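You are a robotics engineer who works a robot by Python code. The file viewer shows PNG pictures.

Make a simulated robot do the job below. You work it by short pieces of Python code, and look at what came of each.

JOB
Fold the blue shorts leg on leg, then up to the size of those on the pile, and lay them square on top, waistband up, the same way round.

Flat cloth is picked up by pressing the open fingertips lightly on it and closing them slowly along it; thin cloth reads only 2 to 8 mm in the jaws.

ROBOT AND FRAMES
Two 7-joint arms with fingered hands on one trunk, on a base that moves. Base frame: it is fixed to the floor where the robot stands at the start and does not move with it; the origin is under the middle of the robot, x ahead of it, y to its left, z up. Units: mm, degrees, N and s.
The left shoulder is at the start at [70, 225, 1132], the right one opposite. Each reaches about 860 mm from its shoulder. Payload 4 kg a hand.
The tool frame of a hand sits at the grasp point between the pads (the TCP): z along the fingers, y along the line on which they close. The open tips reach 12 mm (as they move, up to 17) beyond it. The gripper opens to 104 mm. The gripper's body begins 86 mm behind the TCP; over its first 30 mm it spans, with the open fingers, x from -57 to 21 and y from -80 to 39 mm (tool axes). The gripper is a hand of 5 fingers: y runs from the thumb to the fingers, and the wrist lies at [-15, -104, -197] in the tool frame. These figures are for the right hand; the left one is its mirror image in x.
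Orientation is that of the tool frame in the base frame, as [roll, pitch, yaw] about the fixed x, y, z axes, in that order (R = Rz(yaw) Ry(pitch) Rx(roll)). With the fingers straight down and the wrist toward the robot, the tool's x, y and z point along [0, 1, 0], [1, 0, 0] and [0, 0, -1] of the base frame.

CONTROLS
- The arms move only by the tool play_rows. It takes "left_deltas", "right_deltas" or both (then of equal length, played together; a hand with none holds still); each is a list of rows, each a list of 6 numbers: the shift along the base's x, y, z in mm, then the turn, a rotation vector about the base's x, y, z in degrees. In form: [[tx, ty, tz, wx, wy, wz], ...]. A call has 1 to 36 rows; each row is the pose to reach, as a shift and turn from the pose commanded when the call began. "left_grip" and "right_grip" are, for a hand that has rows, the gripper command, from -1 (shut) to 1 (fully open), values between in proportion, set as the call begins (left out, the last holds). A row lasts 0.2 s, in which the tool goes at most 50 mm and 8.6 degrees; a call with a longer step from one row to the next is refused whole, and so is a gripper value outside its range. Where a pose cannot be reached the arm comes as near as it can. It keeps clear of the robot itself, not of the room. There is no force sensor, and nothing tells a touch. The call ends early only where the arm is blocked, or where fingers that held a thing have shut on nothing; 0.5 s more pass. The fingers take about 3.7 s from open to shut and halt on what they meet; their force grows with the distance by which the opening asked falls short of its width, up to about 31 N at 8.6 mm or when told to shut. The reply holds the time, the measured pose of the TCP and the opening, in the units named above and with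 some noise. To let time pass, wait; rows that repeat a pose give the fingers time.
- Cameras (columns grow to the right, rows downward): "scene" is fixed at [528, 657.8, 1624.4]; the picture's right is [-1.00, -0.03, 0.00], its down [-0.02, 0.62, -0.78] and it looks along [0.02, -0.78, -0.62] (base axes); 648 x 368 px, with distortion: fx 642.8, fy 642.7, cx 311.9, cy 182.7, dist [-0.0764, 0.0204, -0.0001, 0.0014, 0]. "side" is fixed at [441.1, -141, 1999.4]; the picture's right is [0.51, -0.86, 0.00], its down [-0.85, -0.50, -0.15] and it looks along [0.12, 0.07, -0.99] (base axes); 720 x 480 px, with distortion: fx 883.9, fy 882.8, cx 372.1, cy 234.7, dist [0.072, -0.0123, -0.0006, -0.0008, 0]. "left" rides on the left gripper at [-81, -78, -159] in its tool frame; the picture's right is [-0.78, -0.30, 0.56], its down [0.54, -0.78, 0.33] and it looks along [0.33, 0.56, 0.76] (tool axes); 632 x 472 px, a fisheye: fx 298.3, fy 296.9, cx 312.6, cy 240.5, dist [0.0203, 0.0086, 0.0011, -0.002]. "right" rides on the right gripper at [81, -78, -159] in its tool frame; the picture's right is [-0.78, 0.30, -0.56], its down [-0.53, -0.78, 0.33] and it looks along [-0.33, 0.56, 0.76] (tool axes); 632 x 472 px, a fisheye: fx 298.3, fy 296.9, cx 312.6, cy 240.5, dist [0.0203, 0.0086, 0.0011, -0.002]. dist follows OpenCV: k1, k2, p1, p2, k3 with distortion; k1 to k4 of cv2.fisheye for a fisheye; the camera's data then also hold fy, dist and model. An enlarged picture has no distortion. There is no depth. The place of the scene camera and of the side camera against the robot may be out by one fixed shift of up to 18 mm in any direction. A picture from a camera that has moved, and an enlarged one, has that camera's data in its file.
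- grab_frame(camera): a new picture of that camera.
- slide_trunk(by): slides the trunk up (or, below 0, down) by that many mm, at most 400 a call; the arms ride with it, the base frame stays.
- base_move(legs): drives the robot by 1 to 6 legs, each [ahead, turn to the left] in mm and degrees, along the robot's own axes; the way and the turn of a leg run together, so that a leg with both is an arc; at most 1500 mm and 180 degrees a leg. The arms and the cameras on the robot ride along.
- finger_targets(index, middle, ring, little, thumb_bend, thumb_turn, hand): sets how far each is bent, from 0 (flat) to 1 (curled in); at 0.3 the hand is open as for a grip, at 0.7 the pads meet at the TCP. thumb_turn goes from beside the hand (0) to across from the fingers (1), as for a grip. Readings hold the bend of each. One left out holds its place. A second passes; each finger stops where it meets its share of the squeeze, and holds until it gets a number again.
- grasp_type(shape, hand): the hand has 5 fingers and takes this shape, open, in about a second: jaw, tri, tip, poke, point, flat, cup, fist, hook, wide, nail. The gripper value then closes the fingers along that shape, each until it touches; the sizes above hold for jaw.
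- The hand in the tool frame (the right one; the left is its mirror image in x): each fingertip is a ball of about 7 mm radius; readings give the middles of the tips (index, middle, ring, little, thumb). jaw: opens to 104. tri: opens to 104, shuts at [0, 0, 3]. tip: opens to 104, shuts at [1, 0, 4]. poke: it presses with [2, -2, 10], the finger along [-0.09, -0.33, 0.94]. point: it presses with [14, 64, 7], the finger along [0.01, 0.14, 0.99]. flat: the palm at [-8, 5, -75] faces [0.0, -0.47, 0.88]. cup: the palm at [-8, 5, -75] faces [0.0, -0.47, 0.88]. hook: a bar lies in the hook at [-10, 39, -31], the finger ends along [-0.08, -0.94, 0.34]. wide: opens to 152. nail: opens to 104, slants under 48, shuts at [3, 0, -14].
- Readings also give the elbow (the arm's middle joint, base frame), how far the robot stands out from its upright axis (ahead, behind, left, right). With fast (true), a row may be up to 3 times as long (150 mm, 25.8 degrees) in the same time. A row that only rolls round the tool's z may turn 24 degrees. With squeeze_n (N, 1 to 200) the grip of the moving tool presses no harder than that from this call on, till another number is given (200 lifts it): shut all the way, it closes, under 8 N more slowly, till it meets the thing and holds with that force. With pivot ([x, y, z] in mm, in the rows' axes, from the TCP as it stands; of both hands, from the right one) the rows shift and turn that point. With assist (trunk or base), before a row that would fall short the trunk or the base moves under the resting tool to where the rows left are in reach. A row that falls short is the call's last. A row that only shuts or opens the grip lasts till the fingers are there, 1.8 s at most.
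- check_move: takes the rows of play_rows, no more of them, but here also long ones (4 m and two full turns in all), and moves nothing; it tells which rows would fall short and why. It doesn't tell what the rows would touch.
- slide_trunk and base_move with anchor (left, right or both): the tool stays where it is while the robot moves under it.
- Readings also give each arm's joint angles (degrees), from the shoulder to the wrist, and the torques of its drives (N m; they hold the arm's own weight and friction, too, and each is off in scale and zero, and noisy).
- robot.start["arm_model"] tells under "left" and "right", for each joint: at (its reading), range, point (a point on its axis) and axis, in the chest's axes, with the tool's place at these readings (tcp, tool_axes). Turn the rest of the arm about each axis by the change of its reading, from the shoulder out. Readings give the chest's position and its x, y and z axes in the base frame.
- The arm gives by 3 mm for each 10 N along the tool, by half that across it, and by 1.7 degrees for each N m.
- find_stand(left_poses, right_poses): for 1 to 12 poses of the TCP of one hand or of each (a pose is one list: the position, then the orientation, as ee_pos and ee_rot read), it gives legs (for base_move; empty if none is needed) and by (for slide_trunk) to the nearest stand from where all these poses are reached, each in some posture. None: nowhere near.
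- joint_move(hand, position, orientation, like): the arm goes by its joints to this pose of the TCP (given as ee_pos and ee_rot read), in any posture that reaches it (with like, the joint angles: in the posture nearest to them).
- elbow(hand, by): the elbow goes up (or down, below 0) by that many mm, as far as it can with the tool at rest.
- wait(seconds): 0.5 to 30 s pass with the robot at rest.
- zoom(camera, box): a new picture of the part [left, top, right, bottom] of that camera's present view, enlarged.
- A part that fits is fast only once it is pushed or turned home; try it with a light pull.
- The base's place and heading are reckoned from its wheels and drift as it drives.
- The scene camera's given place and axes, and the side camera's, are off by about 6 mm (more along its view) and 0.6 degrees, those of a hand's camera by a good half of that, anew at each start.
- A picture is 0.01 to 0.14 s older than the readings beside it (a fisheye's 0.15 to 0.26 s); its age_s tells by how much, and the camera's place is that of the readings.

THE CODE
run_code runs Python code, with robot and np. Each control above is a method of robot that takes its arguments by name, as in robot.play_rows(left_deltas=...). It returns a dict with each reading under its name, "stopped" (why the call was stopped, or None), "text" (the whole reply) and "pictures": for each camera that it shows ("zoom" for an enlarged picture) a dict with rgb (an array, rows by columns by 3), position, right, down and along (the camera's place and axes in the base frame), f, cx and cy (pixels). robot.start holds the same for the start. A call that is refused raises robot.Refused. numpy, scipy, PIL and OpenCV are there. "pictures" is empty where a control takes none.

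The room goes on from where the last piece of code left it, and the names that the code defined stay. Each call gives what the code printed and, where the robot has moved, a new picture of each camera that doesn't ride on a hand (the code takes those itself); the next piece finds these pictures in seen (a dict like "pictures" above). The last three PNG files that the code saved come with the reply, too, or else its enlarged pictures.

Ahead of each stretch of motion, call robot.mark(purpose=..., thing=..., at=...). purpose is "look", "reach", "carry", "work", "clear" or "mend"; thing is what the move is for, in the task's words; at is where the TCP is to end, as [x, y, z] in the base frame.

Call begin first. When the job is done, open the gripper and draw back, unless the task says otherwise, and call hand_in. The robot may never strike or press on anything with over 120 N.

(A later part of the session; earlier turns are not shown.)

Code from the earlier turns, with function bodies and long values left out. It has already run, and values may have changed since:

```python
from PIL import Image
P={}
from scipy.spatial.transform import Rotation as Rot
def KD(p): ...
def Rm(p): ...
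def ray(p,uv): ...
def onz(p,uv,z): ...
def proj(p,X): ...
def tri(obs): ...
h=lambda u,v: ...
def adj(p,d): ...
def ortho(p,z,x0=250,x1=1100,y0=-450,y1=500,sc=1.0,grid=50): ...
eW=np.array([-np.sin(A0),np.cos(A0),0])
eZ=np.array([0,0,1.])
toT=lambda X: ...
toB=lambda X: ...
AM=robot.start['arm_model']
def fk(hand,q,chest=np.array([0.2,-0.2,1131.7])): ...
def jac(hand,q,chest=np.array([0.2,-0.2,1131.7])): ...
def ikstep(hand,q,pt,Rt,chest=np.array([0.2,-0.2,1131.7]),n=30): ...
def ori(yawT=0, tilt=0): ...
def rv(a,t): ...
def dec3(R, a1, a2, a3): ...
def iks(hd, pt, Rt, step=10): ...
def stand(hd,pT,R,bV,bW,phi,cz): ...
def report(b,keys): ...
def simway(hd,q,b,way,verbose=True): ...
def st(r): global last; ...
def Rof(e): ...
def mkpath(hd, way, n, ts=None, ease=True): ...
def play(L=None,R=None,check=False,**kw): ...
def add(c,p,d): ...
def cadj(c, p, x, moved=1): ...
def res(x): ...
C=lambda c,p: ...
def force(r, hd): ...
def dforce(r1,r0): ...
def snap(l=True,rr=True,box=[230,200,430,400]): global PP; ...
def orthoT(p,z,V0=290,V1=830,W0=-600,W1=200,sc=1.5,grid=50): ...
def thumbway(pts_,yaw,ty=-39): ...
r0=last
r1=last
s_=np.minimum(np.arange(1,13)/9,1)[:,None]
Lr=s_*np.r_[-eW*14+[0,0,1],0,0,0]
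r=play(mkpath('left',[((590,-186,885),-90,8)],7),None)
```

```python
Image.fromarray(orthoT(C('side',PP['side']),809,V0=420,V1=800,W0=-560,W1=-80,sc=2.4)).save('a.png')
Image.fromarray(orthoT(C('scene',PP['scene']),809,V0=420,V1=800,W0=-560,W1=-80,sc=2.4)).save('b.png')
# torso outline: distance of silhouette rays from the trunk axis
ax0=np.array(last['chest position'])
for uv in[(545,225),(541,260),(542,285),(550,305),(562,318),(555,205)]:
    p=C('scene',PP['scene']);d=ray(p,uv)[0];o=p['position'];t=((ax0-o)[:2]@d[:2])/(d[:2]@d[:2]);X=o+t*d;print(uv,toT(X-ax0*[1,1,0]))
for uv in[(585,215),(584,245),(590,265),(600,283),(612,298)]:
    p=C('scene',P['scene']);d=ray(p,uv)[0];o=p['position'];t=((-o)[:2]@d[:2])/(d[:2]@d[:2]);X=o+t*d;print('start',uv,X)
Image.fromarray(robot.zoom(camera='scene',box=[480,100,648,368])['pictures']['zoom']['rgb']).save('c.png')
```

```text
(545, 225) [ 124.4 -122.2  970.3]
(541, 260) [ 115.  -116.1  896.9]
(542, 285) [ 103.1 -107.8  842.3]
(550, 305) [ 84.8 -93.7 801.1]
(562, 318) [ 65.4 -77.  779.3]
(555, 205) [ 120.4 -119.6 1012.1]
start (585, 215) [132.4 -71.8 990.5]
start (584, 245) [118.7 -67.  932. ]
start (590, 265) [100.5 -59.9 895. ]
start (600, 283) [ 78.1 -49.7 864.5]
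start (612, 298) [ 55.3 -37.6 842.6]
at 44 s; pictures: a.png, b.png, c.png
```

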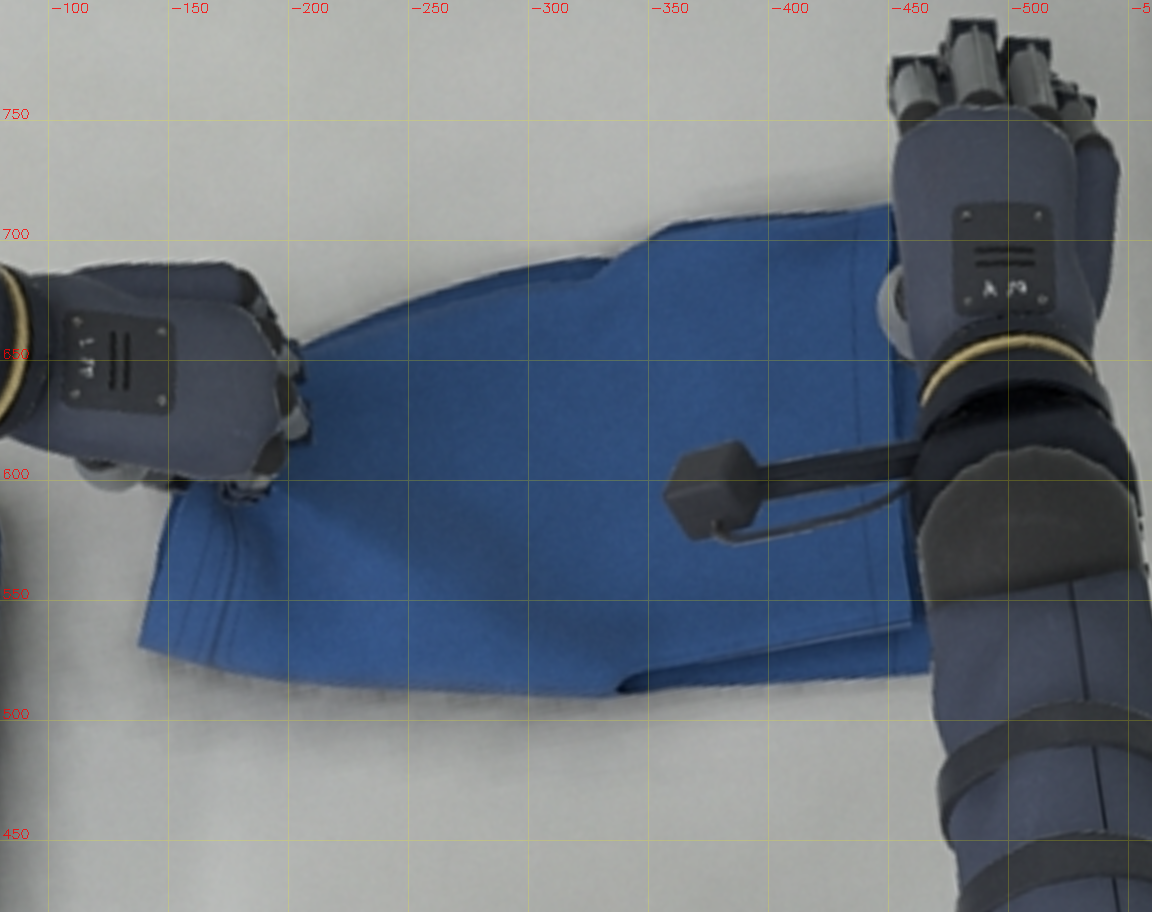

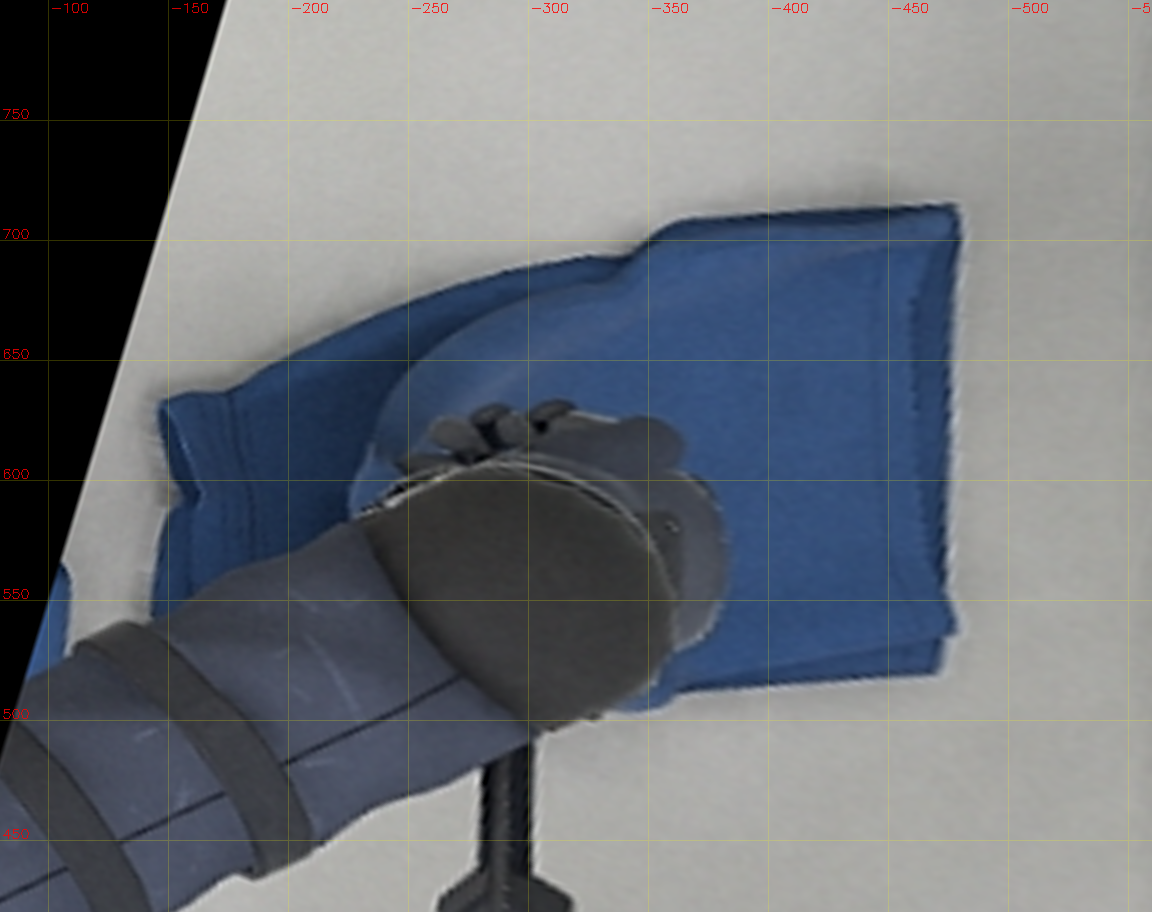

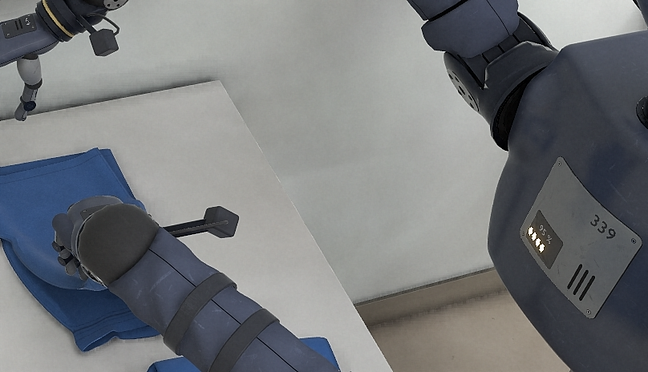

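```python
def ori3(yaw,tilt=0,lean=0):
    # lean>0: wrist toward the robot, about the table's W axis
    return rv(eW,np.radians(-lean))@ori(yaw,tilt)
def best(hd,pT,R,b,step=15):
    bV,bW,phi,cz=b;Rb=rv(eZ,np.radians(19.5+phi));o=toB([bV,bW,cz])
    s=[(m,q,toT(Rb@e+o)) for psi,m,q,e in iks(hd,Rb.T@(toB(pT)-o),Rb.T@R,step)]
    if hd=='right':s=[x for x in s if x[1][1]>95 and x[2][1]>-505]
    s=[x for x in s if x[2][2]>930]
    return max(s,key=lambda x:x[0]) if s else (-1,None,None)
out=[]
for bV in(100,135):
  for bW in(-60,-35,-15):
    for phi in(-10,-5,0,5):
      for cz in(960,1032):
        bb=(bV,bW,phi,cz)
        l=best('left',(541,-339,815),ori3(-90),bb);r_=best('right',(655,-339,815),ori3(90),bb)
        out.append((min(l[0],r_[0]),bb,round(l[0]),round(r_[0]),None if r_[2] is None else r_[2].round()))
for o_ in sorted(out,key=lambda x:-x[0])[:14]:print(o_)
out=[]
for bV in(40,80,130):
  for bW in(-50,-20):
    for phi in(15,25,35):
      for cz in(1032,1132):
        bb=(bV,bW,phi,cz)
        ms=[best('left',(428,110,1040),ori3(-96,-5),bb)[0],best('right',(541,98,1040),ori3(84,10),bb)[0],best('left',(410,-45,880),ori3(-96,-25),bb)[0],best('right',(523,-58,880),ori3(84,30),bb)[0]]
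        out.append((min(ms),bb,np.round(ms)))
for o_ in sorted(out,key=lambda x:-x[0])[:14]:print(o_)
```

```text
(np.float64(8.942469054904905), (135, -60, 0, 960), 10, 9, array([ 389., -500., 1131.]))
(np.float64(8.404790083748509), (135, -15, -5, 960), 8, 9, array([ 370., -492., 1078.]))
(np.float64(7.656735471886606), (100, -60, 0, 1032), 9, 8, array([ 397., -493., 1152.]))
(np.float64(7.548752632822698), (135, -15, -5, 1032), 9, 8, array([ 394., -471., 1152.]))
(np.float64(6.318985475256511), (135, -35, -5, 1032), 12, 6, array([ 398., -486., 1155.]))
(np.float64(6.255348474848233), (100, -60, 0, 960), 9, 6, array([ 380., -487., 1116.]))
(np.float64(5.746221211180227), (135, -35, 0, 1032), 6, 13, array([ 403., -490., 1163.]))
(np.float64(5.538205353913213), (135, -35, 0, 960), 6, 10, array([ 384., -482., 1127.]))
(np.float64(4.934292639764067), (135, -35, -5, 960), 12, 5, array([ 381., -479., 1120.]))
(np.float64(4.6495640066276565), (135, -60, -5, 1032), 17, 5, array([ 403., -503., 1159.]))
(np.float64(4.32274097492882), (100, -35, 0, 1032), 4, 7, array([ 392., -476., 1147.]))
(np.float64(4.066353133785469), (100, -35, 0, 960), 4, 9, array([ 370., -496., 1075.]))
(np.float64(3.970146525567401), (135, -60, 5, 1032), 4, 6, array([ 430., -469., 1207.]))
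(np.float64(3.8665254700053993), (135, -35, -10, 960), 19, 4, array([ 371., -500., 1074.]))
(np.float64(11.652272658553215), (40, -50, 25, 1032), array([38., 12., 15., 17.]))
(np.float64(11.419843104098192), (80, -20, 25, 1132), array([39., 13., 11., 16.]))
(np.float64(10.018279339160557), (40, -20, 25, 1032), array([39., 16., 10., 18.]))
(np.float64(9.88967105234471), (80, -20, 25, 1032), array([39., 17., 12., 10.]))
(np.float64(9.805072755230299), (40, -20, 25, 1132), array([42., 12., 10., 23.]))
(np.float64(9.081874118708697), (80, -50, 25, 1032), array([39., 13., 17.,  9.]))
(np.float64(8.856068269435866), (80, -50, 25, 1132), array([39.,  9., 17., 15.]))
(np.float64(8.333181348049436), (40, -50, 25, 1132), array([46.,  8., 15., 22.]))
(np.float64(6.759473488242094), (130, -20, 25, 1132), array([28., 13., 12.,  7.]))
(np.float64(6.30094062367877), (80, -50, 35, 1132), array([38., 18.,  6., 11.]))
(np.float64(5.914964523358833), (130, -50, 25, 1132), array([28.,  9., 18.,  6.]))
(np.float64(5.785006572502397), (130, -20, 15, 1032), array([29.,  6., 22.,  6.]))
(np.float64(4.751211883753513), (80, -20, 15, 1032), array([34.,  5., 22., 16.]))
(np.float64(4.523208657641362), (80, -50, 35, 1032), array([35., 24.,  7.,  5.]))
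at 44 s; pictures: none, as the robot has not moved
```

```python
robot.mark(purpose='mend',thing='top waistband: set it back on the lower one',at=toB([593,-188,823]).round().tolist())
r=play(mkpath('left',[((588,-198,852),-90,3),((592,-189,824),-90,0)],7),None)
snap(rr=True,box=[160,130,500,470])
Image.fromarray(orthoT(C('side',PP['side']),809,V0=420,V1=800,W0=-560,W1=-80,sc=2.4)).save('b.png')
Image.fromarray(robot.zoom(camera='scene',box=[140,190,340,368])['pictures']['zoom']['rgb']).resize((1296,744),Image.LANCZOS).save('c.png')
```

```text
t 46.2 stopped None base [32.9, 3.5, 19.7] chest [31.3, 5.0, 1031.3]
left T [ 591.9 -189.5  823.3] [179.8, 0.1, 19.4] gap 0.0 el [ 428.  169. 1015.] q [86.9, -5.3, -86.3, 53.1, 106.7, -60.3, -37.3] tq [22.5, 1.54, 4.48, 1.89, 0.27, 0.6, -0.13]
right T [ 680.2 -444.7  928.8] [162.1, 0.2, 109.2] gap 61.5 el [ 247. -449. 1232.] q [-31.4, 138.6, 0.7, 90.3, 123.4, -4.0, 15.2] tq [11.98, 7.99, 4.51, -5.3, 0.03, 0.91, -0.06]
err {'left': [-0.1, -0.5, -0.7], 'right': [0.2, 0.3, -1.2]}
at 46 s; pictures: scene, side, a.png, b.png, c.png
```

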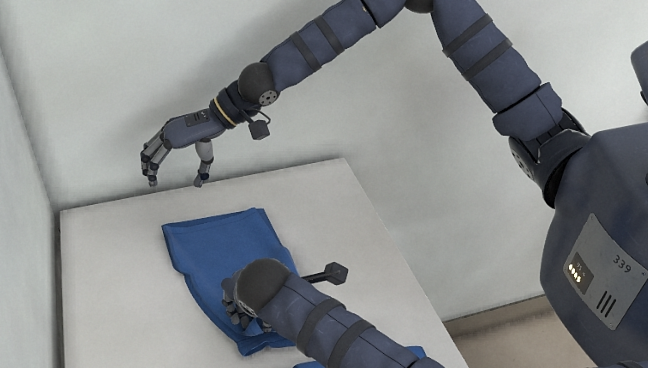

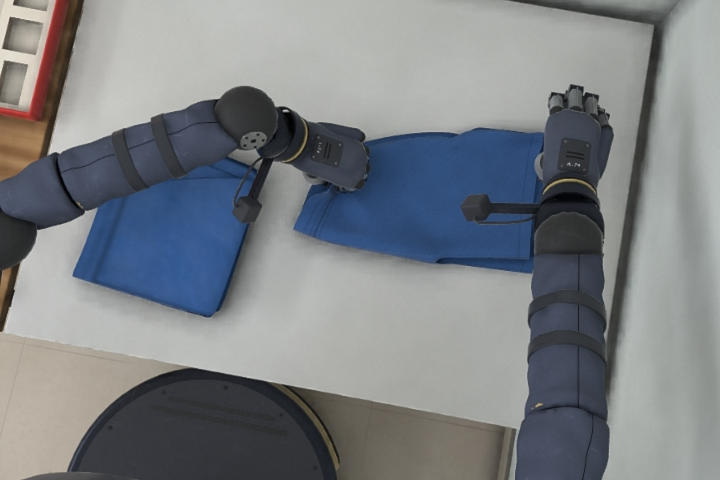

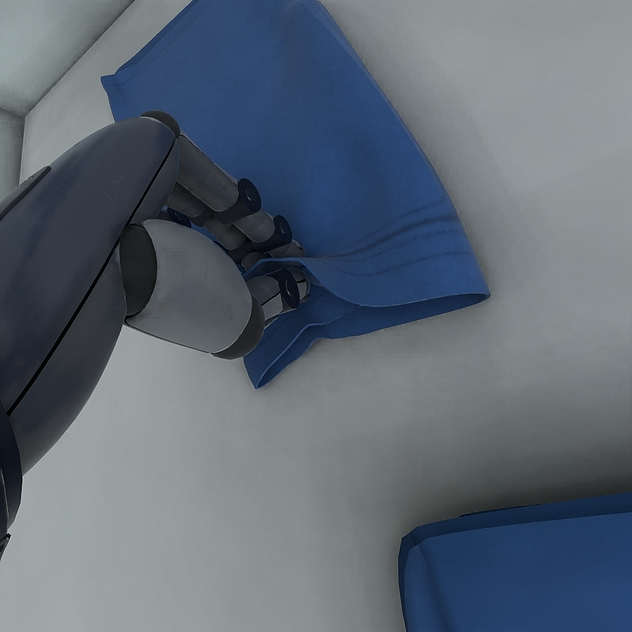

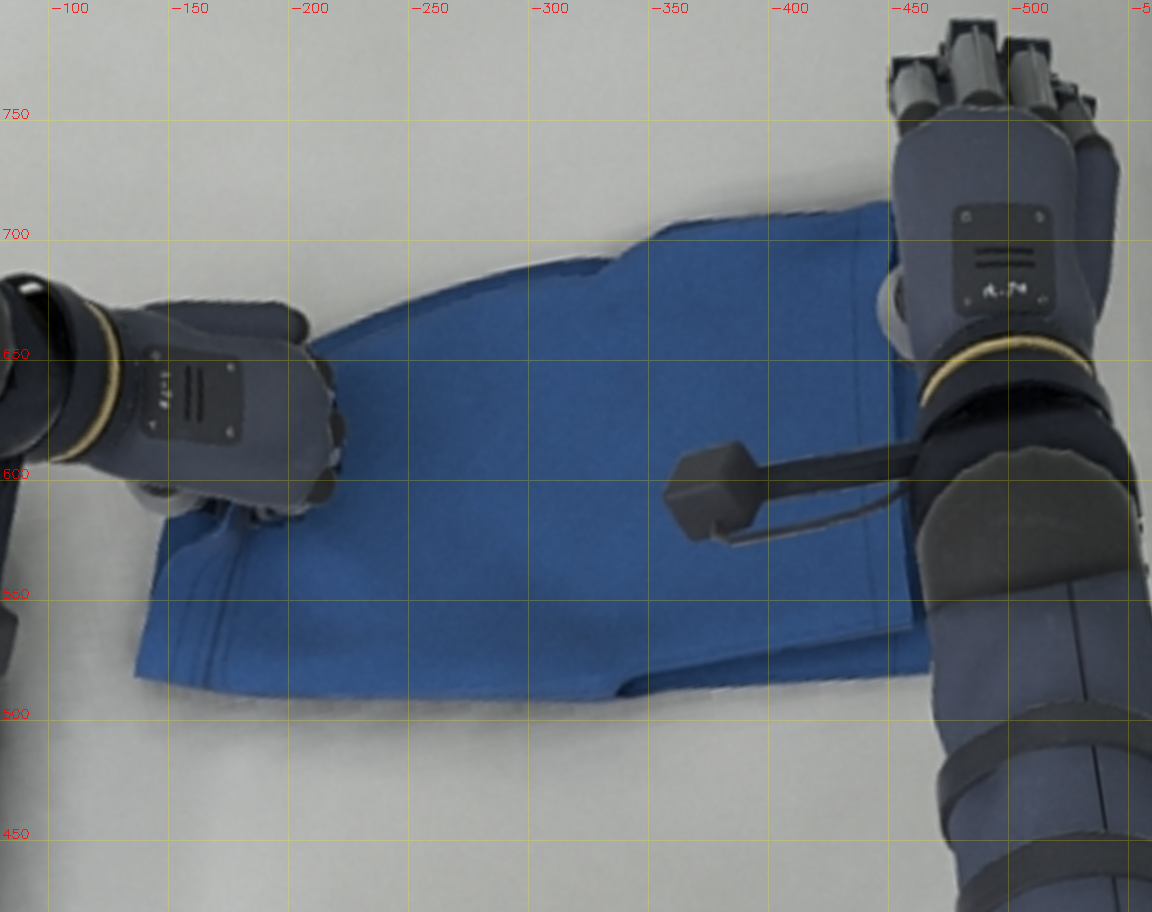

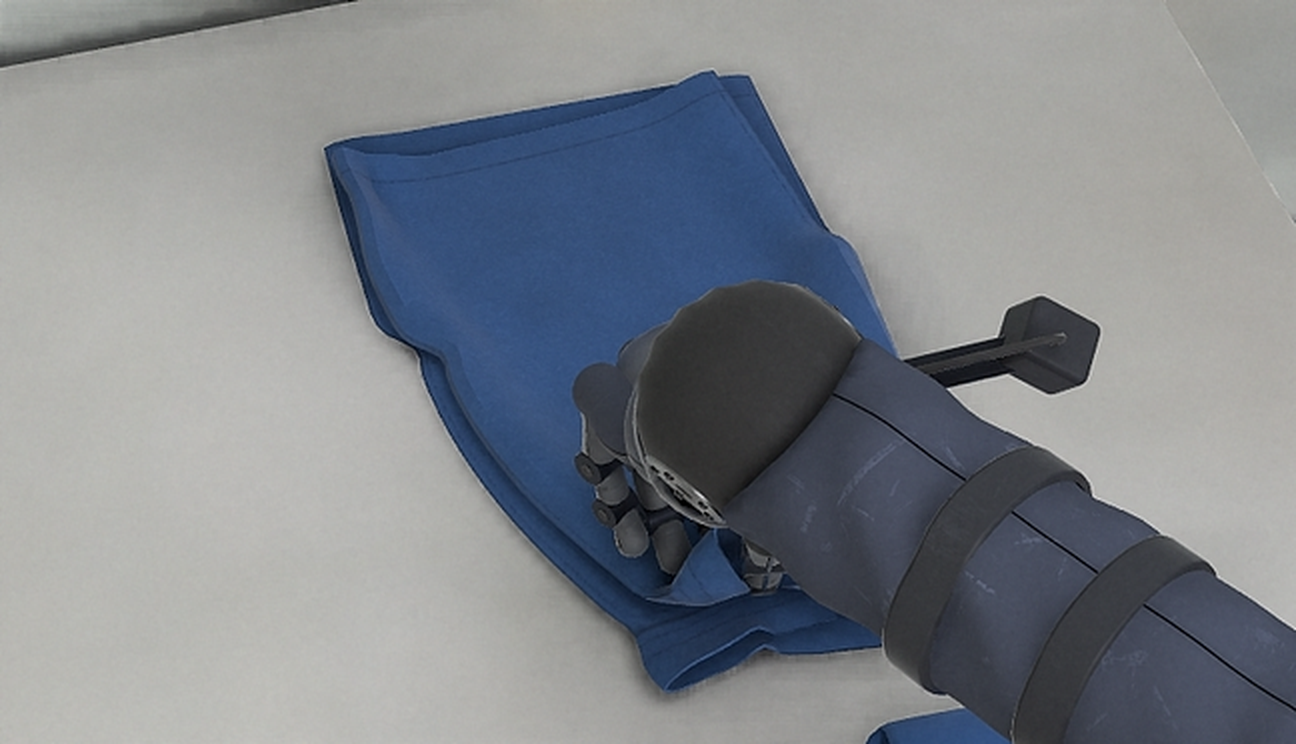

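```python
robot.mark(purpose='clear',thing='top waistband',at=toB([570,-200,885]).round().tolist())
r=play(mkpath('left',[((592,-171,826),-90,5),((592,-170,828),-90,6),((586,-178,865),-89,4),((560,-210,888),-88,0)],15,ts=[.4,.56,.8,1],ease=False),None,left_grip=0.54)
snap(rr=True,box=[160,130,500,470])
Image.fromarray(orthoT(C('side',PP['side']),809,V0=420,V1=800,W0=-560,W1=-80,sc=2.4)).save('b.png')
Image.fromarray(robot.zoom(camera='scene',box=[140,190,340,368])['pictures']['zoom']['rgb']).resize((1296,744),Image.LANCZOS).save('c.png')
```

```text
t 49.6 stopped None base [32.9, 3.5, 19.7] chest [31.5, 4.5, 1032.7]
left T [ 560.  -211.   886.5] [-179.9, 0.1, 21.5] gap 79.8 el [ 427.  167. 1055.] q [93.6, -5.5, -85.6, 60.1, 106.1, -61.4, -25.3] tq [23.46, 1.76, 5.42, 0.11, 0.32, 0.8, -0.12]
right T [ 680.1 -445.3  928.4] [162.1, 0.2, 109.2] gap 61.5 el [ 248. -448. 1234.] q [-31.6, 138.7, 0.5, 90.4, 123.4, -3.7, 15.2] tq [12.45, 7.81, 4.57, -5.28, -0.01, 0.85, -0.09]
err {'left': [-0.0, -1.0, -1.5], 'right': [0.1, -0.3, -1.6]}
at 50 s; pictures: scene, side, a.png, b.png, c.png
```

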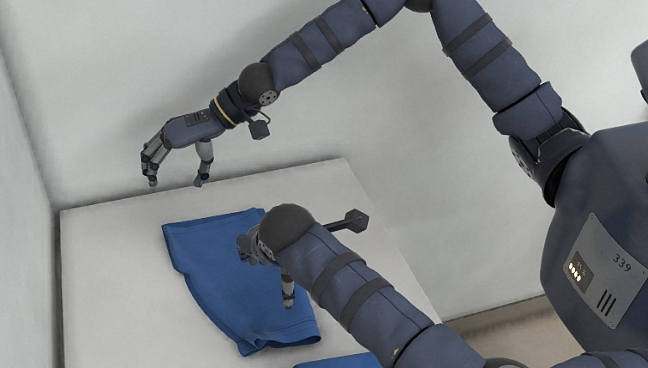

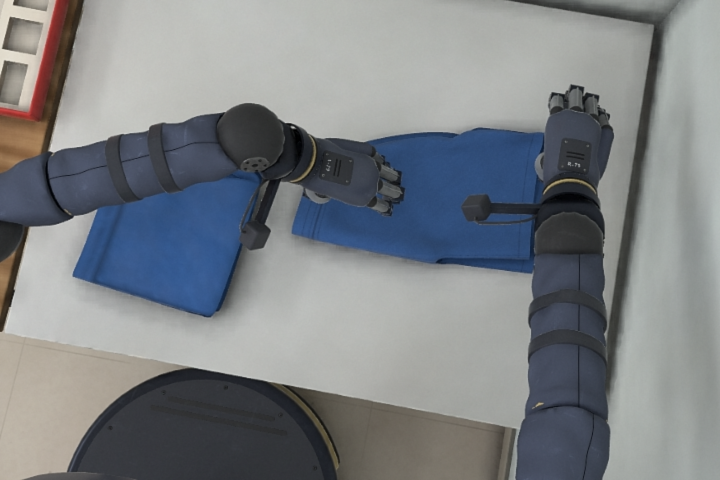

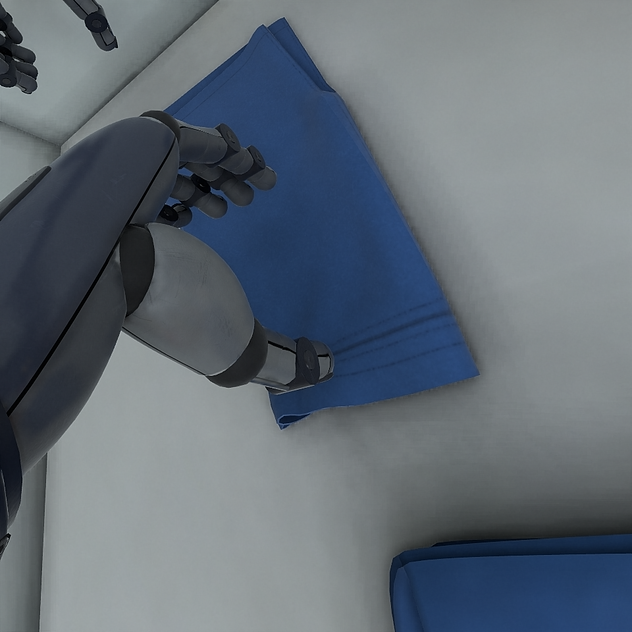

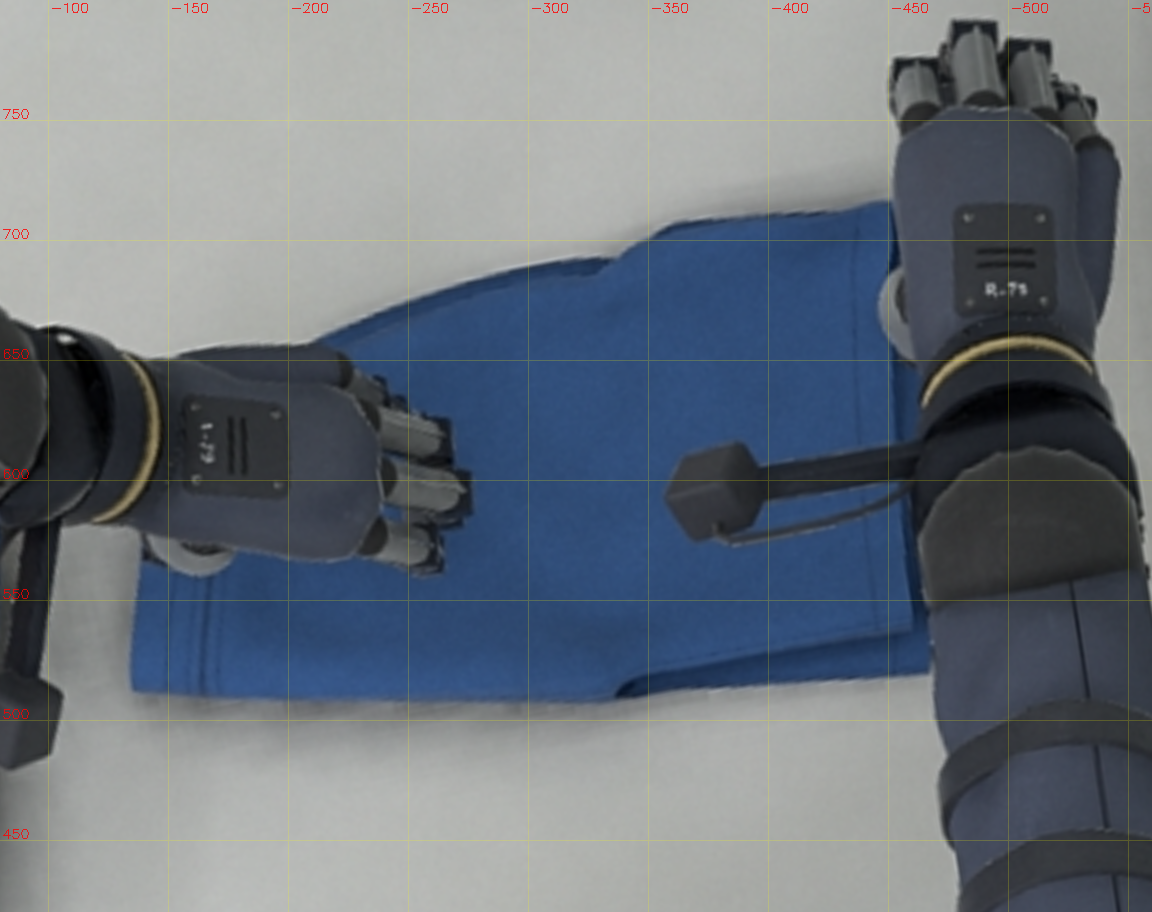

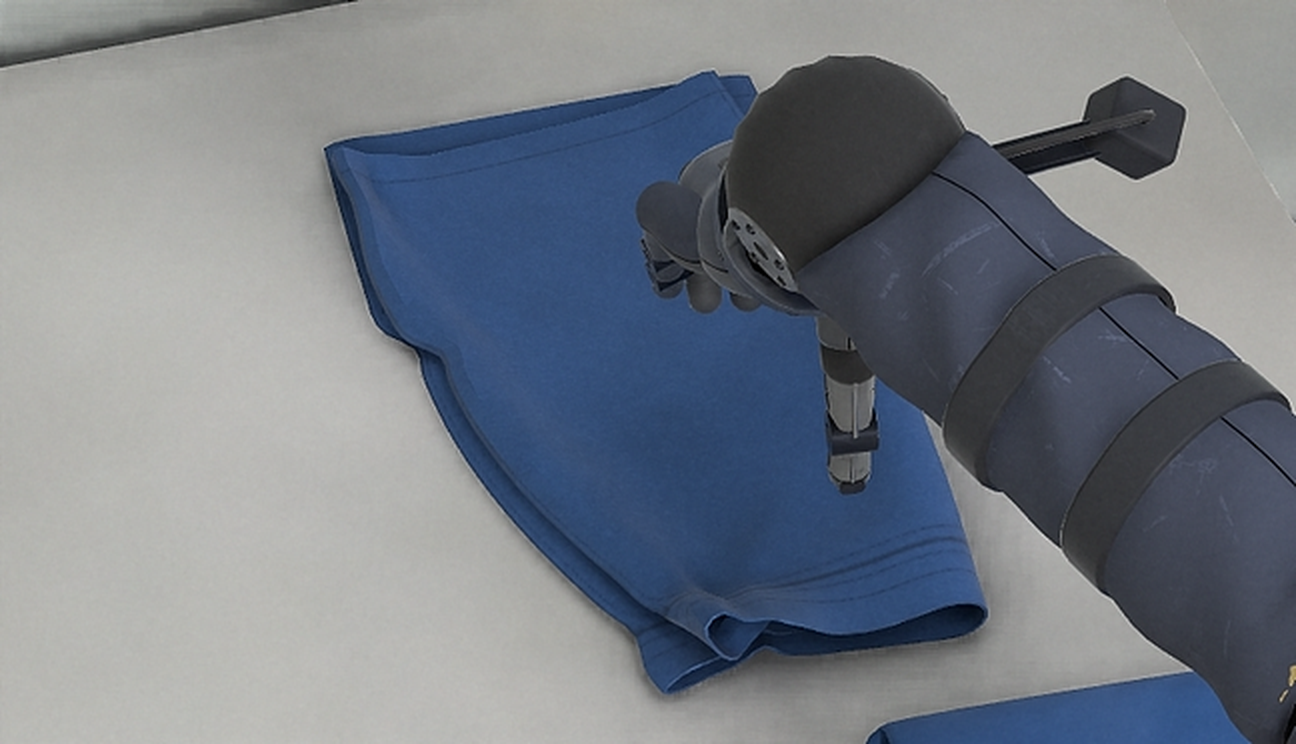

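```python
def basenow(r=None):
    r=r or last;c=toT(r['chest position']);return (c[0],c[1],r['robot x, y, heading'][2]-19.5,c[2])
def arc(b,d,t):
    ph=np.radians(b[2]+t/2);k=np.sinc(np.radians(t)/2/np.pi);return (b[0]+d*k*np.cos(ph),b[1]+d*k*np.sin(ph),b[2]+t,b[3])
def carry(pT,R,bfrom,bto):
    Rz=rv(eZ,np.radians(bto[2]-bfrom[2]));return Rz@(np.array(pT)-[bfrom[0],bfrom[1],0])+[bto[0],bto[1],0],Rz@R
def simR(hd,q,b,way):
    bV,bW,phi,cz=b;Rb=rv(eZ,np.radians(19.5+phi));o=toB([bV,bW,cz]);z=np.zeros(3);q=np.array(q,float)
    p,R,_,_=fk(hd,q,z);rg=np.array(AM[hd]['range'])
    for pT,RR in way:
        pt=Rb.T@(toB(pT)-o);Rt=Rb.T@RR;rvv=Rot.from_matrix(Rt@R.T).as_rotvec();mw=0
        for s_ in np.linspace(0,1,13)[1:]:
            q,e=ikstep(hd,q,p+(pt-p)*s_,rv(rvv,s_)@R,z,n=6);el=toT(Rb@fk(hd,q,z)[2][3]+o);mw=min(mw,el[1])
        p,R=pt,Rt
        print(hd,np.round(pT),q.round(),round(e,1),'el',el.round(),'minW',round(mw),'margin',round(np.minimum(q-rg[:,0],rg[:,1]-q).min()))
    return q
b0=basenow();b1=arc(b0,106,-5.5);print(b0,b1)
GL=((543,-335,813),ori3(-90,0,0));GR=((655,-335,813),ori3(90,0,5))
hl=carry(np.add(GL[0],[0,0,62]),GL[1],b1,b0);hr=carry(np.add(GR[0],[0,0,62]),GR[1],b1,b0)
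gl=carry(*GL,b1,b0);gr=carry(*GR,b1,b0)
ql=simR('left',last['left_joint angles'],b0,[hl]);qr=simR('right',last['right_joint angles'],b0,[((650,-400,925),ori3(45,8,2)),hr])
simR('left',ql,b1,[(np.add(GL[0],[0,0,62]),GL[1]),GL,((480,-250,1050),GL[1])]);simR('right',qr,b1,[(np.add(GR[0],[0,0,62]),GR[1]),GR,((592,-250,1050),GR[1])])
Lr=mkpath('left',[((490,-262,885),-86,0),hl],18,ts=[.55,1]);Rr=mkpath('right',[((650,-385,920),ori3(48,8,2)),hr],18,ts=[.5,1])
Lx=np.r_[Lr,[Lr[-1]+[0,0,-k,0,0,0] for k in(20,40,62)]];Rx=np.r_[Rr,[Rr[-1]+[0,0,-k,0,0,0] for k in(20,40,62)]]
print(robot.check_move(left_deltas=Lx.tolist(),right_deltas=Rx.tolist())['text'])
```

```text
(np.float64(31.19533783595559), np.float64(-6.273029355948981), 0.1999999999999993, np.float64(1032.7)) (np.float64(137.04972092716133), np.float64(-10.98728655144771), -5.300000000000001, np.float64(1032.7))
left [ 466. -290.  875.] [ 97. -14. -91.  69.  98. -53.  -2.] 0.0 el [ 414.  121. 1070.] minW 0 margin 9
right [ 650 -400  925] [-55. 119.  48.  73. 144. -52. -54.] 0.0 el [ 252. -512. 1121.] minW -519 margin 11
right [ 578. -279.  875.] [-63. 127.  55.  82. 145. -68. -85.] 0.0 el [ 296. -484. 1120.] minW -511 margin 3
left [ 543 -335  875] [ 97. -14. -91.  69.  98. -53.  -2.] 0.0 el [ 530.   79. 1070.] minW 0 margin 9
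left [ 543 -335  813] [ 91. -14. -96.  70.  94. -48.  -2.] 0.0 el [ 532.   78. 1038.] minW 0 margin 9
left [ 480 -250 1050] [114.  -1. -77.  87. 109. -66.   9.] 0.0 el [ 522.  155. 1173.] minW 0 margin 22
right [ 655 -335  875] [-63. 127.  55.  82. 145. -68. -85.] 0.0 el [ 354. -512. 1120.] minW -512 margin 3
right [ 655 -335  813] [-66. 128.  49.  82. 148. -60. -91.] 5.2 el [ 365. -508. 1109.] minW -513 margin 0
right [ 592 -250 1050] [-38. 131.  54.  93. 153. -74. -65.] 0.0 el [ 314. -491. 1208.] minW -511 margin 11
every row is in reach
left fingertips at the last pose, as now bent (base frame): [[551.0, -163.0, 808.0], [566.0, -156.0, 808.0], [581.0, -150.0, 812.0], [594.0, -142.0, 826.0], [516.0, -74.0, 809.0]]
right fingertips at the last pose, as now bent (base frame): [[617.0, -38.0, 807.0], [632.0, -30.0, 809.0], [647.0, -24.0, 814.0], [658.0, -16.0, 827.0], [655.0, -106.0, 809.0]]
at 50 s; pictures: scene, side
```

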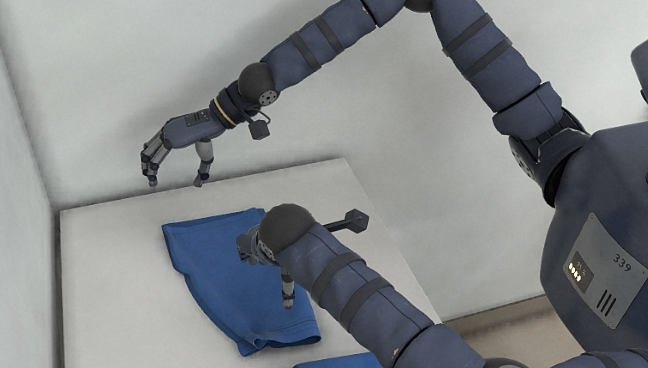

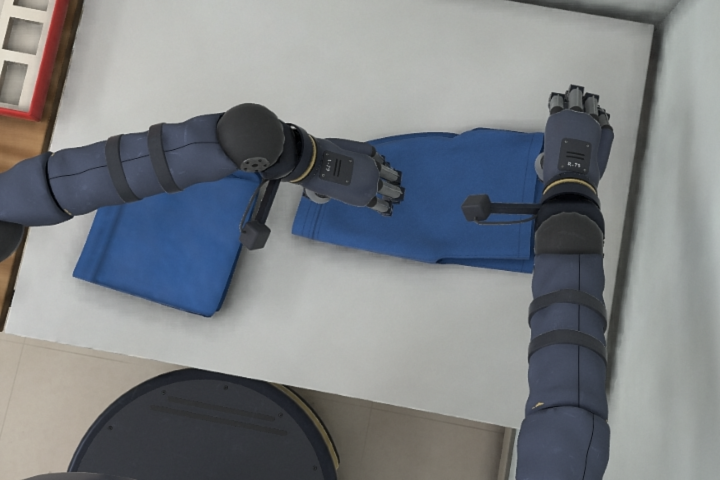

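```python
z_=robot.zoom(camera='right',box=[102,60,502,420])['pictures']['zoom']
Rn=Rof(last['right_ee_rot']);pn=np.array(last['right_ee_pos'])
Ro=Rof([180,-0.1,109.5]);po=toB([338,-467.1,910.5])
zo=dict(z_);zo['position']=Ro@Rn.T@(z_['position']-pn)+po
for k in('right','down','along'):zo[k]=Ro@Rn.T@z_[k]
zo=C('right',zo)
print('foot',toT(onz(zo,[(176,455),(180,449),(182,461)],0)))
for z in(400,500,600,700,750):print(z,toT(onz(zo,[(232,439),(268,459)],z)))
print('table corner',toT(onz(zo,[(363,492)],801)))
# base outline in the first side picture
for z in(200,250,300):
    X=onz(C('side',P['side']),[(64,478),(80,440),(115,407),(160,388),(215,380),(262,390),(300,415),(325,450),(333,478)],z)
    print(z,np.linalg.norm(X[:,:2]-[-2.4,-0.9],axis=1))
Image.fromarray(robot.zoom(camera='side',box=[0,280,360,480])['pictures']['zoom']['rgb']).save('a.png')
Image.fromarray(robot.grab_frame(camera='left')['pictures']['left']['rgb']).resize((1264,944),Image.LANCZOS).save('b.png')
```

```text
foot [[ 361.5 -559.5    0. ]
 [ 378.3 -561.     0. ]
 [ 354.2 -581.1    0. ]]
400 [[ 383.2 -569.5  400. ]
 [ 378.6 -650.1  400. ]]
500 [[ 364.8 -542.2  500. ]
 [ 360.9 -610.7  500. ]]
600 [[ 346.4 -514.9  600. ]
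 [ 343.2 -571.3  600. ]]
700 [[ 328.  -487.6  700. ]
 [ 325.5 -532.   700. ]]
750 [[ 318.8 -473.9  750. ]
 [ 316.7 -512.3  750. ]]
table corner [[ 316.3 -585.6  801. ]]
200 [277.5 283.5 277.2 267.2 269.4 274.9 278.5 278.3 273.1]
250 [263.6 272.6 270.7 265.2 271.4 279.1 283.5 282.9 277. ]
300 [250.1 262.3 264.7 263.7 273.7 283.4 288.5 287.6 281.1]
at 50 s; pictures: a.png, b.png
```

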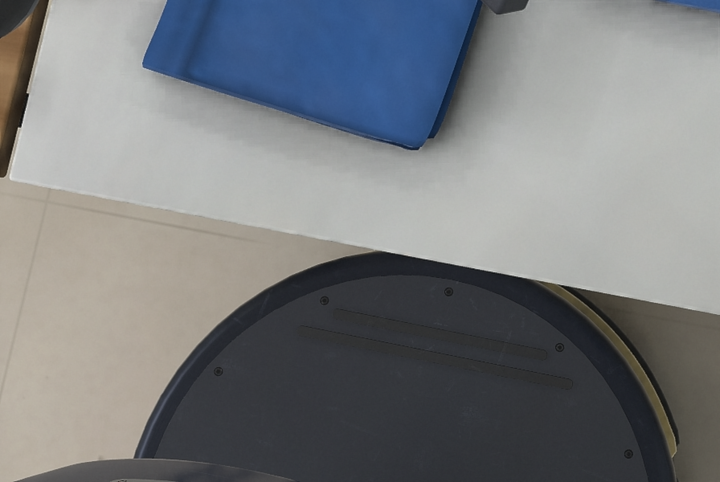

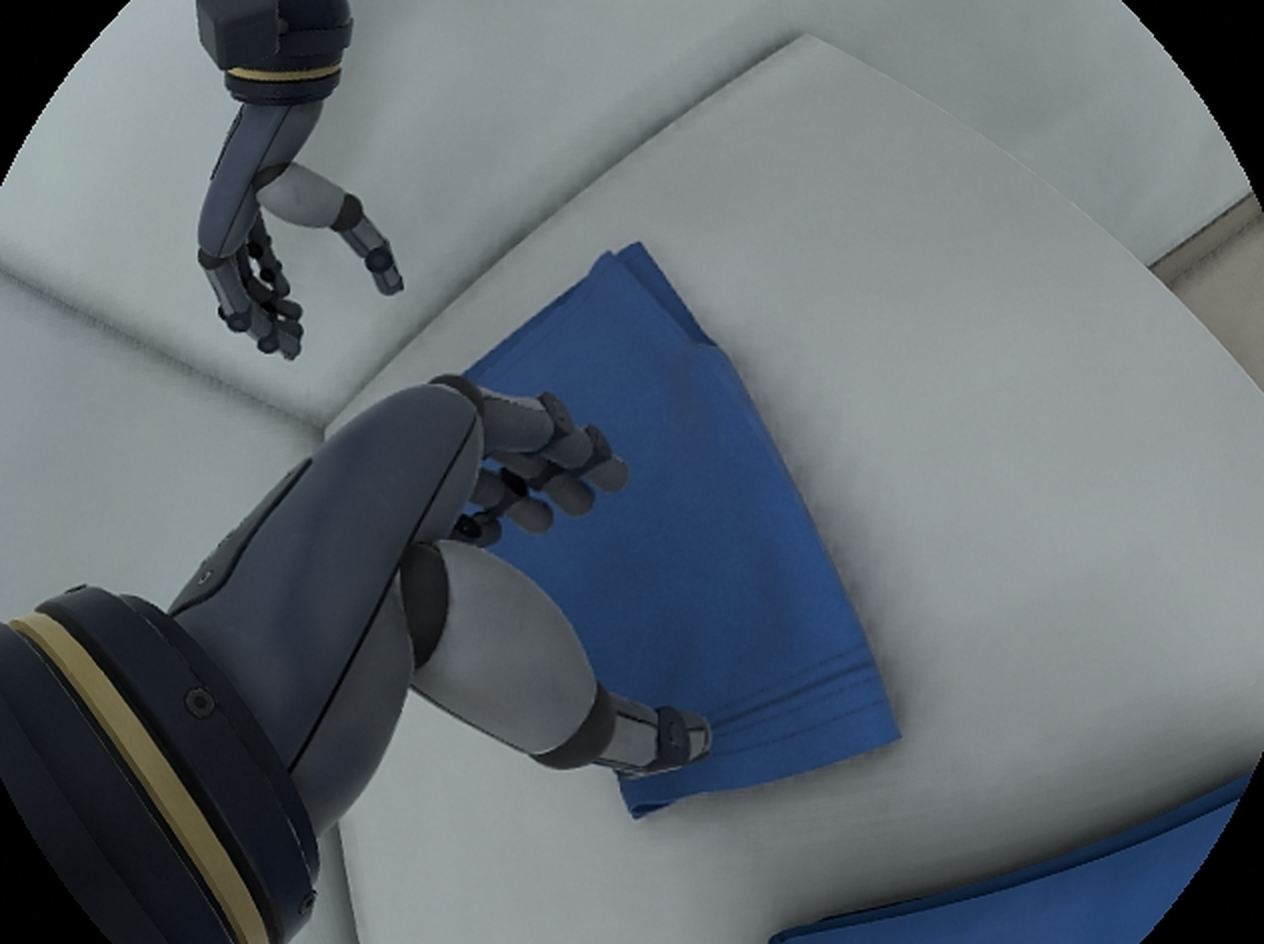

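```python
for d_,t_,ll,lr in[(75,-5,10,14),(75,-4,10,14),(75,-6,10,16),(70,-4,12,16)]:
    b1=arc(b0,d_,t_);print(d_,t_,ll,lr,np.round(b1),'leg dist',np.hypot(337-b1[0],159-b1[1]).round())
    GL=((542,-335,813),ori3(-90,0,ll));GR=((658,-335,813),ori3(90,0,lr))
    print(best('left',*GL,b1,5)[:2],best('right',*GR,b1,5))
b1=arc(b0,75,-4.5);GL=((542,-335,813),ori3(-90,0,10));GR=((658,-335,813),ori3(90,0,14))
hl=carry(np.add(GL[0],[0,0,62]),GL[1],b1,b0);hr=carry(np.add(GR[0],[0,0,62]),GR[1],b1,b0)
ql=simR('left',last['left_joint angles'],b0,[hl]);qr=simR('right',last['right_joint angles'],b0,[((660,-390,920),ori3(48,8,6)),hr])
ql=simR('left',ql,b1,[GL,((470,-230,1050),ori3(-90,0,5))]);qr=simR('right',qr,b1,[GR,((586,-230,1050),ori3(90,0,5))])
Lr=mkpath('left',[((510,-270,885),ori3(-87,0,7)),hl],18,ts=[.55,1]);Rr=mkpath('right',[((660,-385,920),ori3(48,8,6)),hr],18,ts=[.5,1])
Lx=np.r_[Lr,[Lr[-1]+[0,0,-k,0,0,0] for k in(20,40,64)]];Rx=np.r_[Rr,[Rr[-1]+[0,0,-k,0,0,0] for k in(20,40,64)]]
print(robot.check_move(left_deltas=Lx.tolist(),right_deltas=Rx.tolist())['text'])
```

```text
75 -5 10 14 [ 106.   -9.   -5. 1033.] leg dist 286.0
(np.float64(8.079272758045306), array([ 85.1, -14.9, -88.4,  69.4,  75.4, -53.8,  -1.4])) (np.float64(9.579283548437218), array([-56. , 137.4,  26.3,  81.9,  -8. ,  49.1,  67. ]), array([ 354.5, -473.3, 1157.1]))
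75 -4 10 14 [ 106.   -9.   -4. 1033.] leg dist 285.0
(np.float64(6.592775155500618), array([ 85.1, -16.4, -88.5,  68. ,  76.1, -53.6,  -2.5])) (np.float64(10.874339552245829), array([-54.8, 136.1,  24.9,  82.8,  -8. ,  48.8,  66.8]), array([ 355.3, -473.6, 1158.5]))
75 -6 10 16 [ 106.  -10.   -6. 1033.] leg dist 286.0
(np.float64(9.560870546193769), array([ 85. , -13.4, -88.4,  70.8,  74.8, -54. ,  -0.4])) (np.float64(8.935927517628329), array([-56.2, 138.1,  26.8,  82.8,  -7.2,  47. ,  65.2]), array([ 349.1, -475.5, 1157.8]))
70 -4 12 16 [ 101.   -8.   -4. 1033.] leg dist 289.0
(np.float64(6.59574366045382), array([ 85. , -16.4, -88.6,  68.3,  73.8, -53.6,  -2.2])) (np.float64(11.0714112260722), array([-54.7, 135.9,  24.7,  83.2,  -7.2,  47.1,  64.9]), array([ 349.3, -474.3, 1158.5]))
left [ 491. -297.  875.] [ 99. -16. -94.  68.  92. -50.  -2.] 0.0 el [ 409.  111. 1082.] minW 0 margin 7
right [ 660 -390  920] [-58. 119.  52.  73. 144. -49. -59.] 0.0 el [ 255. -513. 1112.] minW -520 margin 8
right [ 607. -288.  875.] [-64. 125.  57.  82. 142. -62. -89.] 0.0 el [ 290. -491. 1111.] minW -512 margin 2
left [ 542 -335  813] [ 94. -16. -99.  69.  87. -45.  -0.] 0.0 el [ 494.   76. 1051.] minW 0 margin 7
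left [ 470 -230 1050] [115.   1. -78.  89. 106. -65.   7.] 0.0 el [ 488.  176. 1177.] minW 0 margin 24
right [ 658 -335  813] [-66. 127.  49.  82. 148. -53. -97.] 6.0 el [ 337. -507. 1106.] minW -513 margin 0
right [ 586 -230 1050] [-39. 136.  52.  89. 155. -72. -67.] 0.0 el [ 306. -470. 1218.] minW -507 margin 9
every row is in reach
left fingertips at the last pose, as now bent (base frame): [[577.0, -161.0, 805.0], [592.0, -155.0, 808.0], [606.0, -149.0, 815.0], [617.0, -143.0, 831.0], [543.0, -72.0, 807.0]]
right fingertips at the last pose, as now bent (base frame): [[648.0, -36.0, 804.0], [663.0, -29.0, 809.0], [678.0, -23.0, 817.0], [686.0, -16.0, 832.0], [685.0, -105.0, 807.0]]
at 50 s; pictures: scene, side
```

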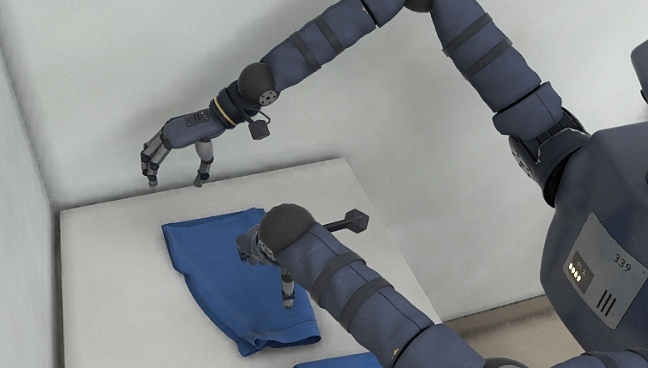

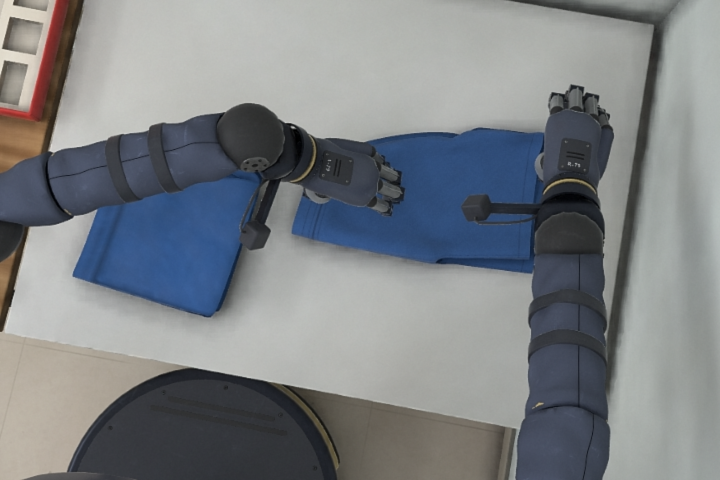

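```python
b1=arc(b0,72,-4.5);GL=((542,-335,814),ori3(-90,0,8));GR=((658,-335,814),ori3(90,0,13))
hl=carry(np.add(GL[0],[0,0,58]),GL[1],b1,b0);hr=carry(np.add(GR[0],[0,0,58]),GR[1],b1,b0)
Lr=mkpath('left',[((508,-272,882),ori3(-87,0,6)),hl],18,ts=[.5,1]);Rr=mkpath('right',[((660,-385,918),ori3(48,8,6)),hr],18,ts=[.5,1])
Lx=np.r_[Lr,[Lr[-1]+[0,0,-k,0,0,0] for k in(20,40,62)]];Rx=np.r_[Rr,[Rr[-1]+[0,0,-k,0,0,0] for k in(20,40,62)]]
txt=robot.check_move(left_deltas=Lx.tolist(),right_deltas=Rx.tolist())['text'];print(txt[:200])
if txt.startswith('every row'):
    robot.mark(purpose='reach',thing='fold line of the blue shorts, at crotch level',at=toB(GR[0]).round().tolist())
    r=play(Lr,Rr,left_grip=0.54,right_grip=0.54);print(r['stands out'])
    el=carry(toT(r['right_elbow']),np.eye(3),basenow(),arc(basenow(),72,-4.5))[0];print('elbow after drive',el)
    if not r['stopped'] and el[1]>-525:
        r=robot.base_move(legs=[[72,-4.5]]);st(r);print(r['stands out'],basenow())
        CMD={hd:(np.array(r[hd+'_ee_pos'])+[0,0,1.2],Rof(r[hd+'_ee_rot'])) for hd in('left','right')}
    snap(box=[130,100,530,460])
    Image.fromarray(robot.zoom(camera='scene',box=[130,150,350,368])['pictures']['zoom']['rgb']).resize((1296,744),Image.LANCZOS).save('c.png')
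```

```text
every row is in reach
left fingertips at the last pose, as now bent (base frame): [[579.0, -160.0, 804.0], [595.0, -154.0, 806.0], [609.0, -148.0, 813.0], [620.0, -141.0, 829.0], [546.0, -71.0, 806.0]
t 53.6 stopped None base [32.9, 3.5, 19.7] chest [31.6, 5.1, 1032.4]
left T [ 494.8 -296.7  870.6] [180.0, -7.8, 24.0] gap 79.8 el [ 410.  110. 1073.] q [97.7, -15.7, -92.8, 66.4, 93.5, -51.1, -4.4] tq [19.37, 2.21, 5.97, -1.02, 0.06, 0.95, -0.1]
right T [ 610.5 -287.9  870.4] [-179.9, 13.0, -156.1] gap 78.6 el [ 295. -484. 1117.] q [-63.4, 127.1, 54.3, 80.3, 144.9, -61.5, -90.9] tq [13.44, 4.1, 6.78, -2.44, 0.76, 0.19, -0.01]
err {'left': [0.5, 0.3, -1.4], 'right': [0.6, -0.0, -1.6]}
[620.0, 270.0, 310.0, 550.0]
elbow after drive [ 328.8 -506.1 1117. ]
t 55.2 stopped None base [100.5, 25.3, 15.1] chest [99.7, 26.9, 1032.4]
left T [ 542.2 -334.5  871.2] [179.9, -8.1, 19.6] gap 79.8 el [ 491.   78. 1073.] q [97.7, -15.8, -92.8, 66.5, 93.2, -51.0, -4.1] tq [20.11, 3.16, 5.8, -0.44, 0.0, 1.04, 0.01]
right T [ 658.5 -333.7  871.1] [-179.9, 13.0, -160.6] gap 78.6 el [ 330. -506. 1117.] q [-63.4, 127.0, 54.3, 80.4, 144.9, -61.4, -90.8] tq [14.0, 3.8, 6.58, -1.93, 0.67, 0.27, -0.03]
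[620.0, 270.0, 310.0, 550.0] (np.float64(102.96076117527863), np.float64(-7.923487755227361), -4.4, np.float64(1032.4))
at 55 s; pictures: scene, side, a.png, b.png, c.png
```

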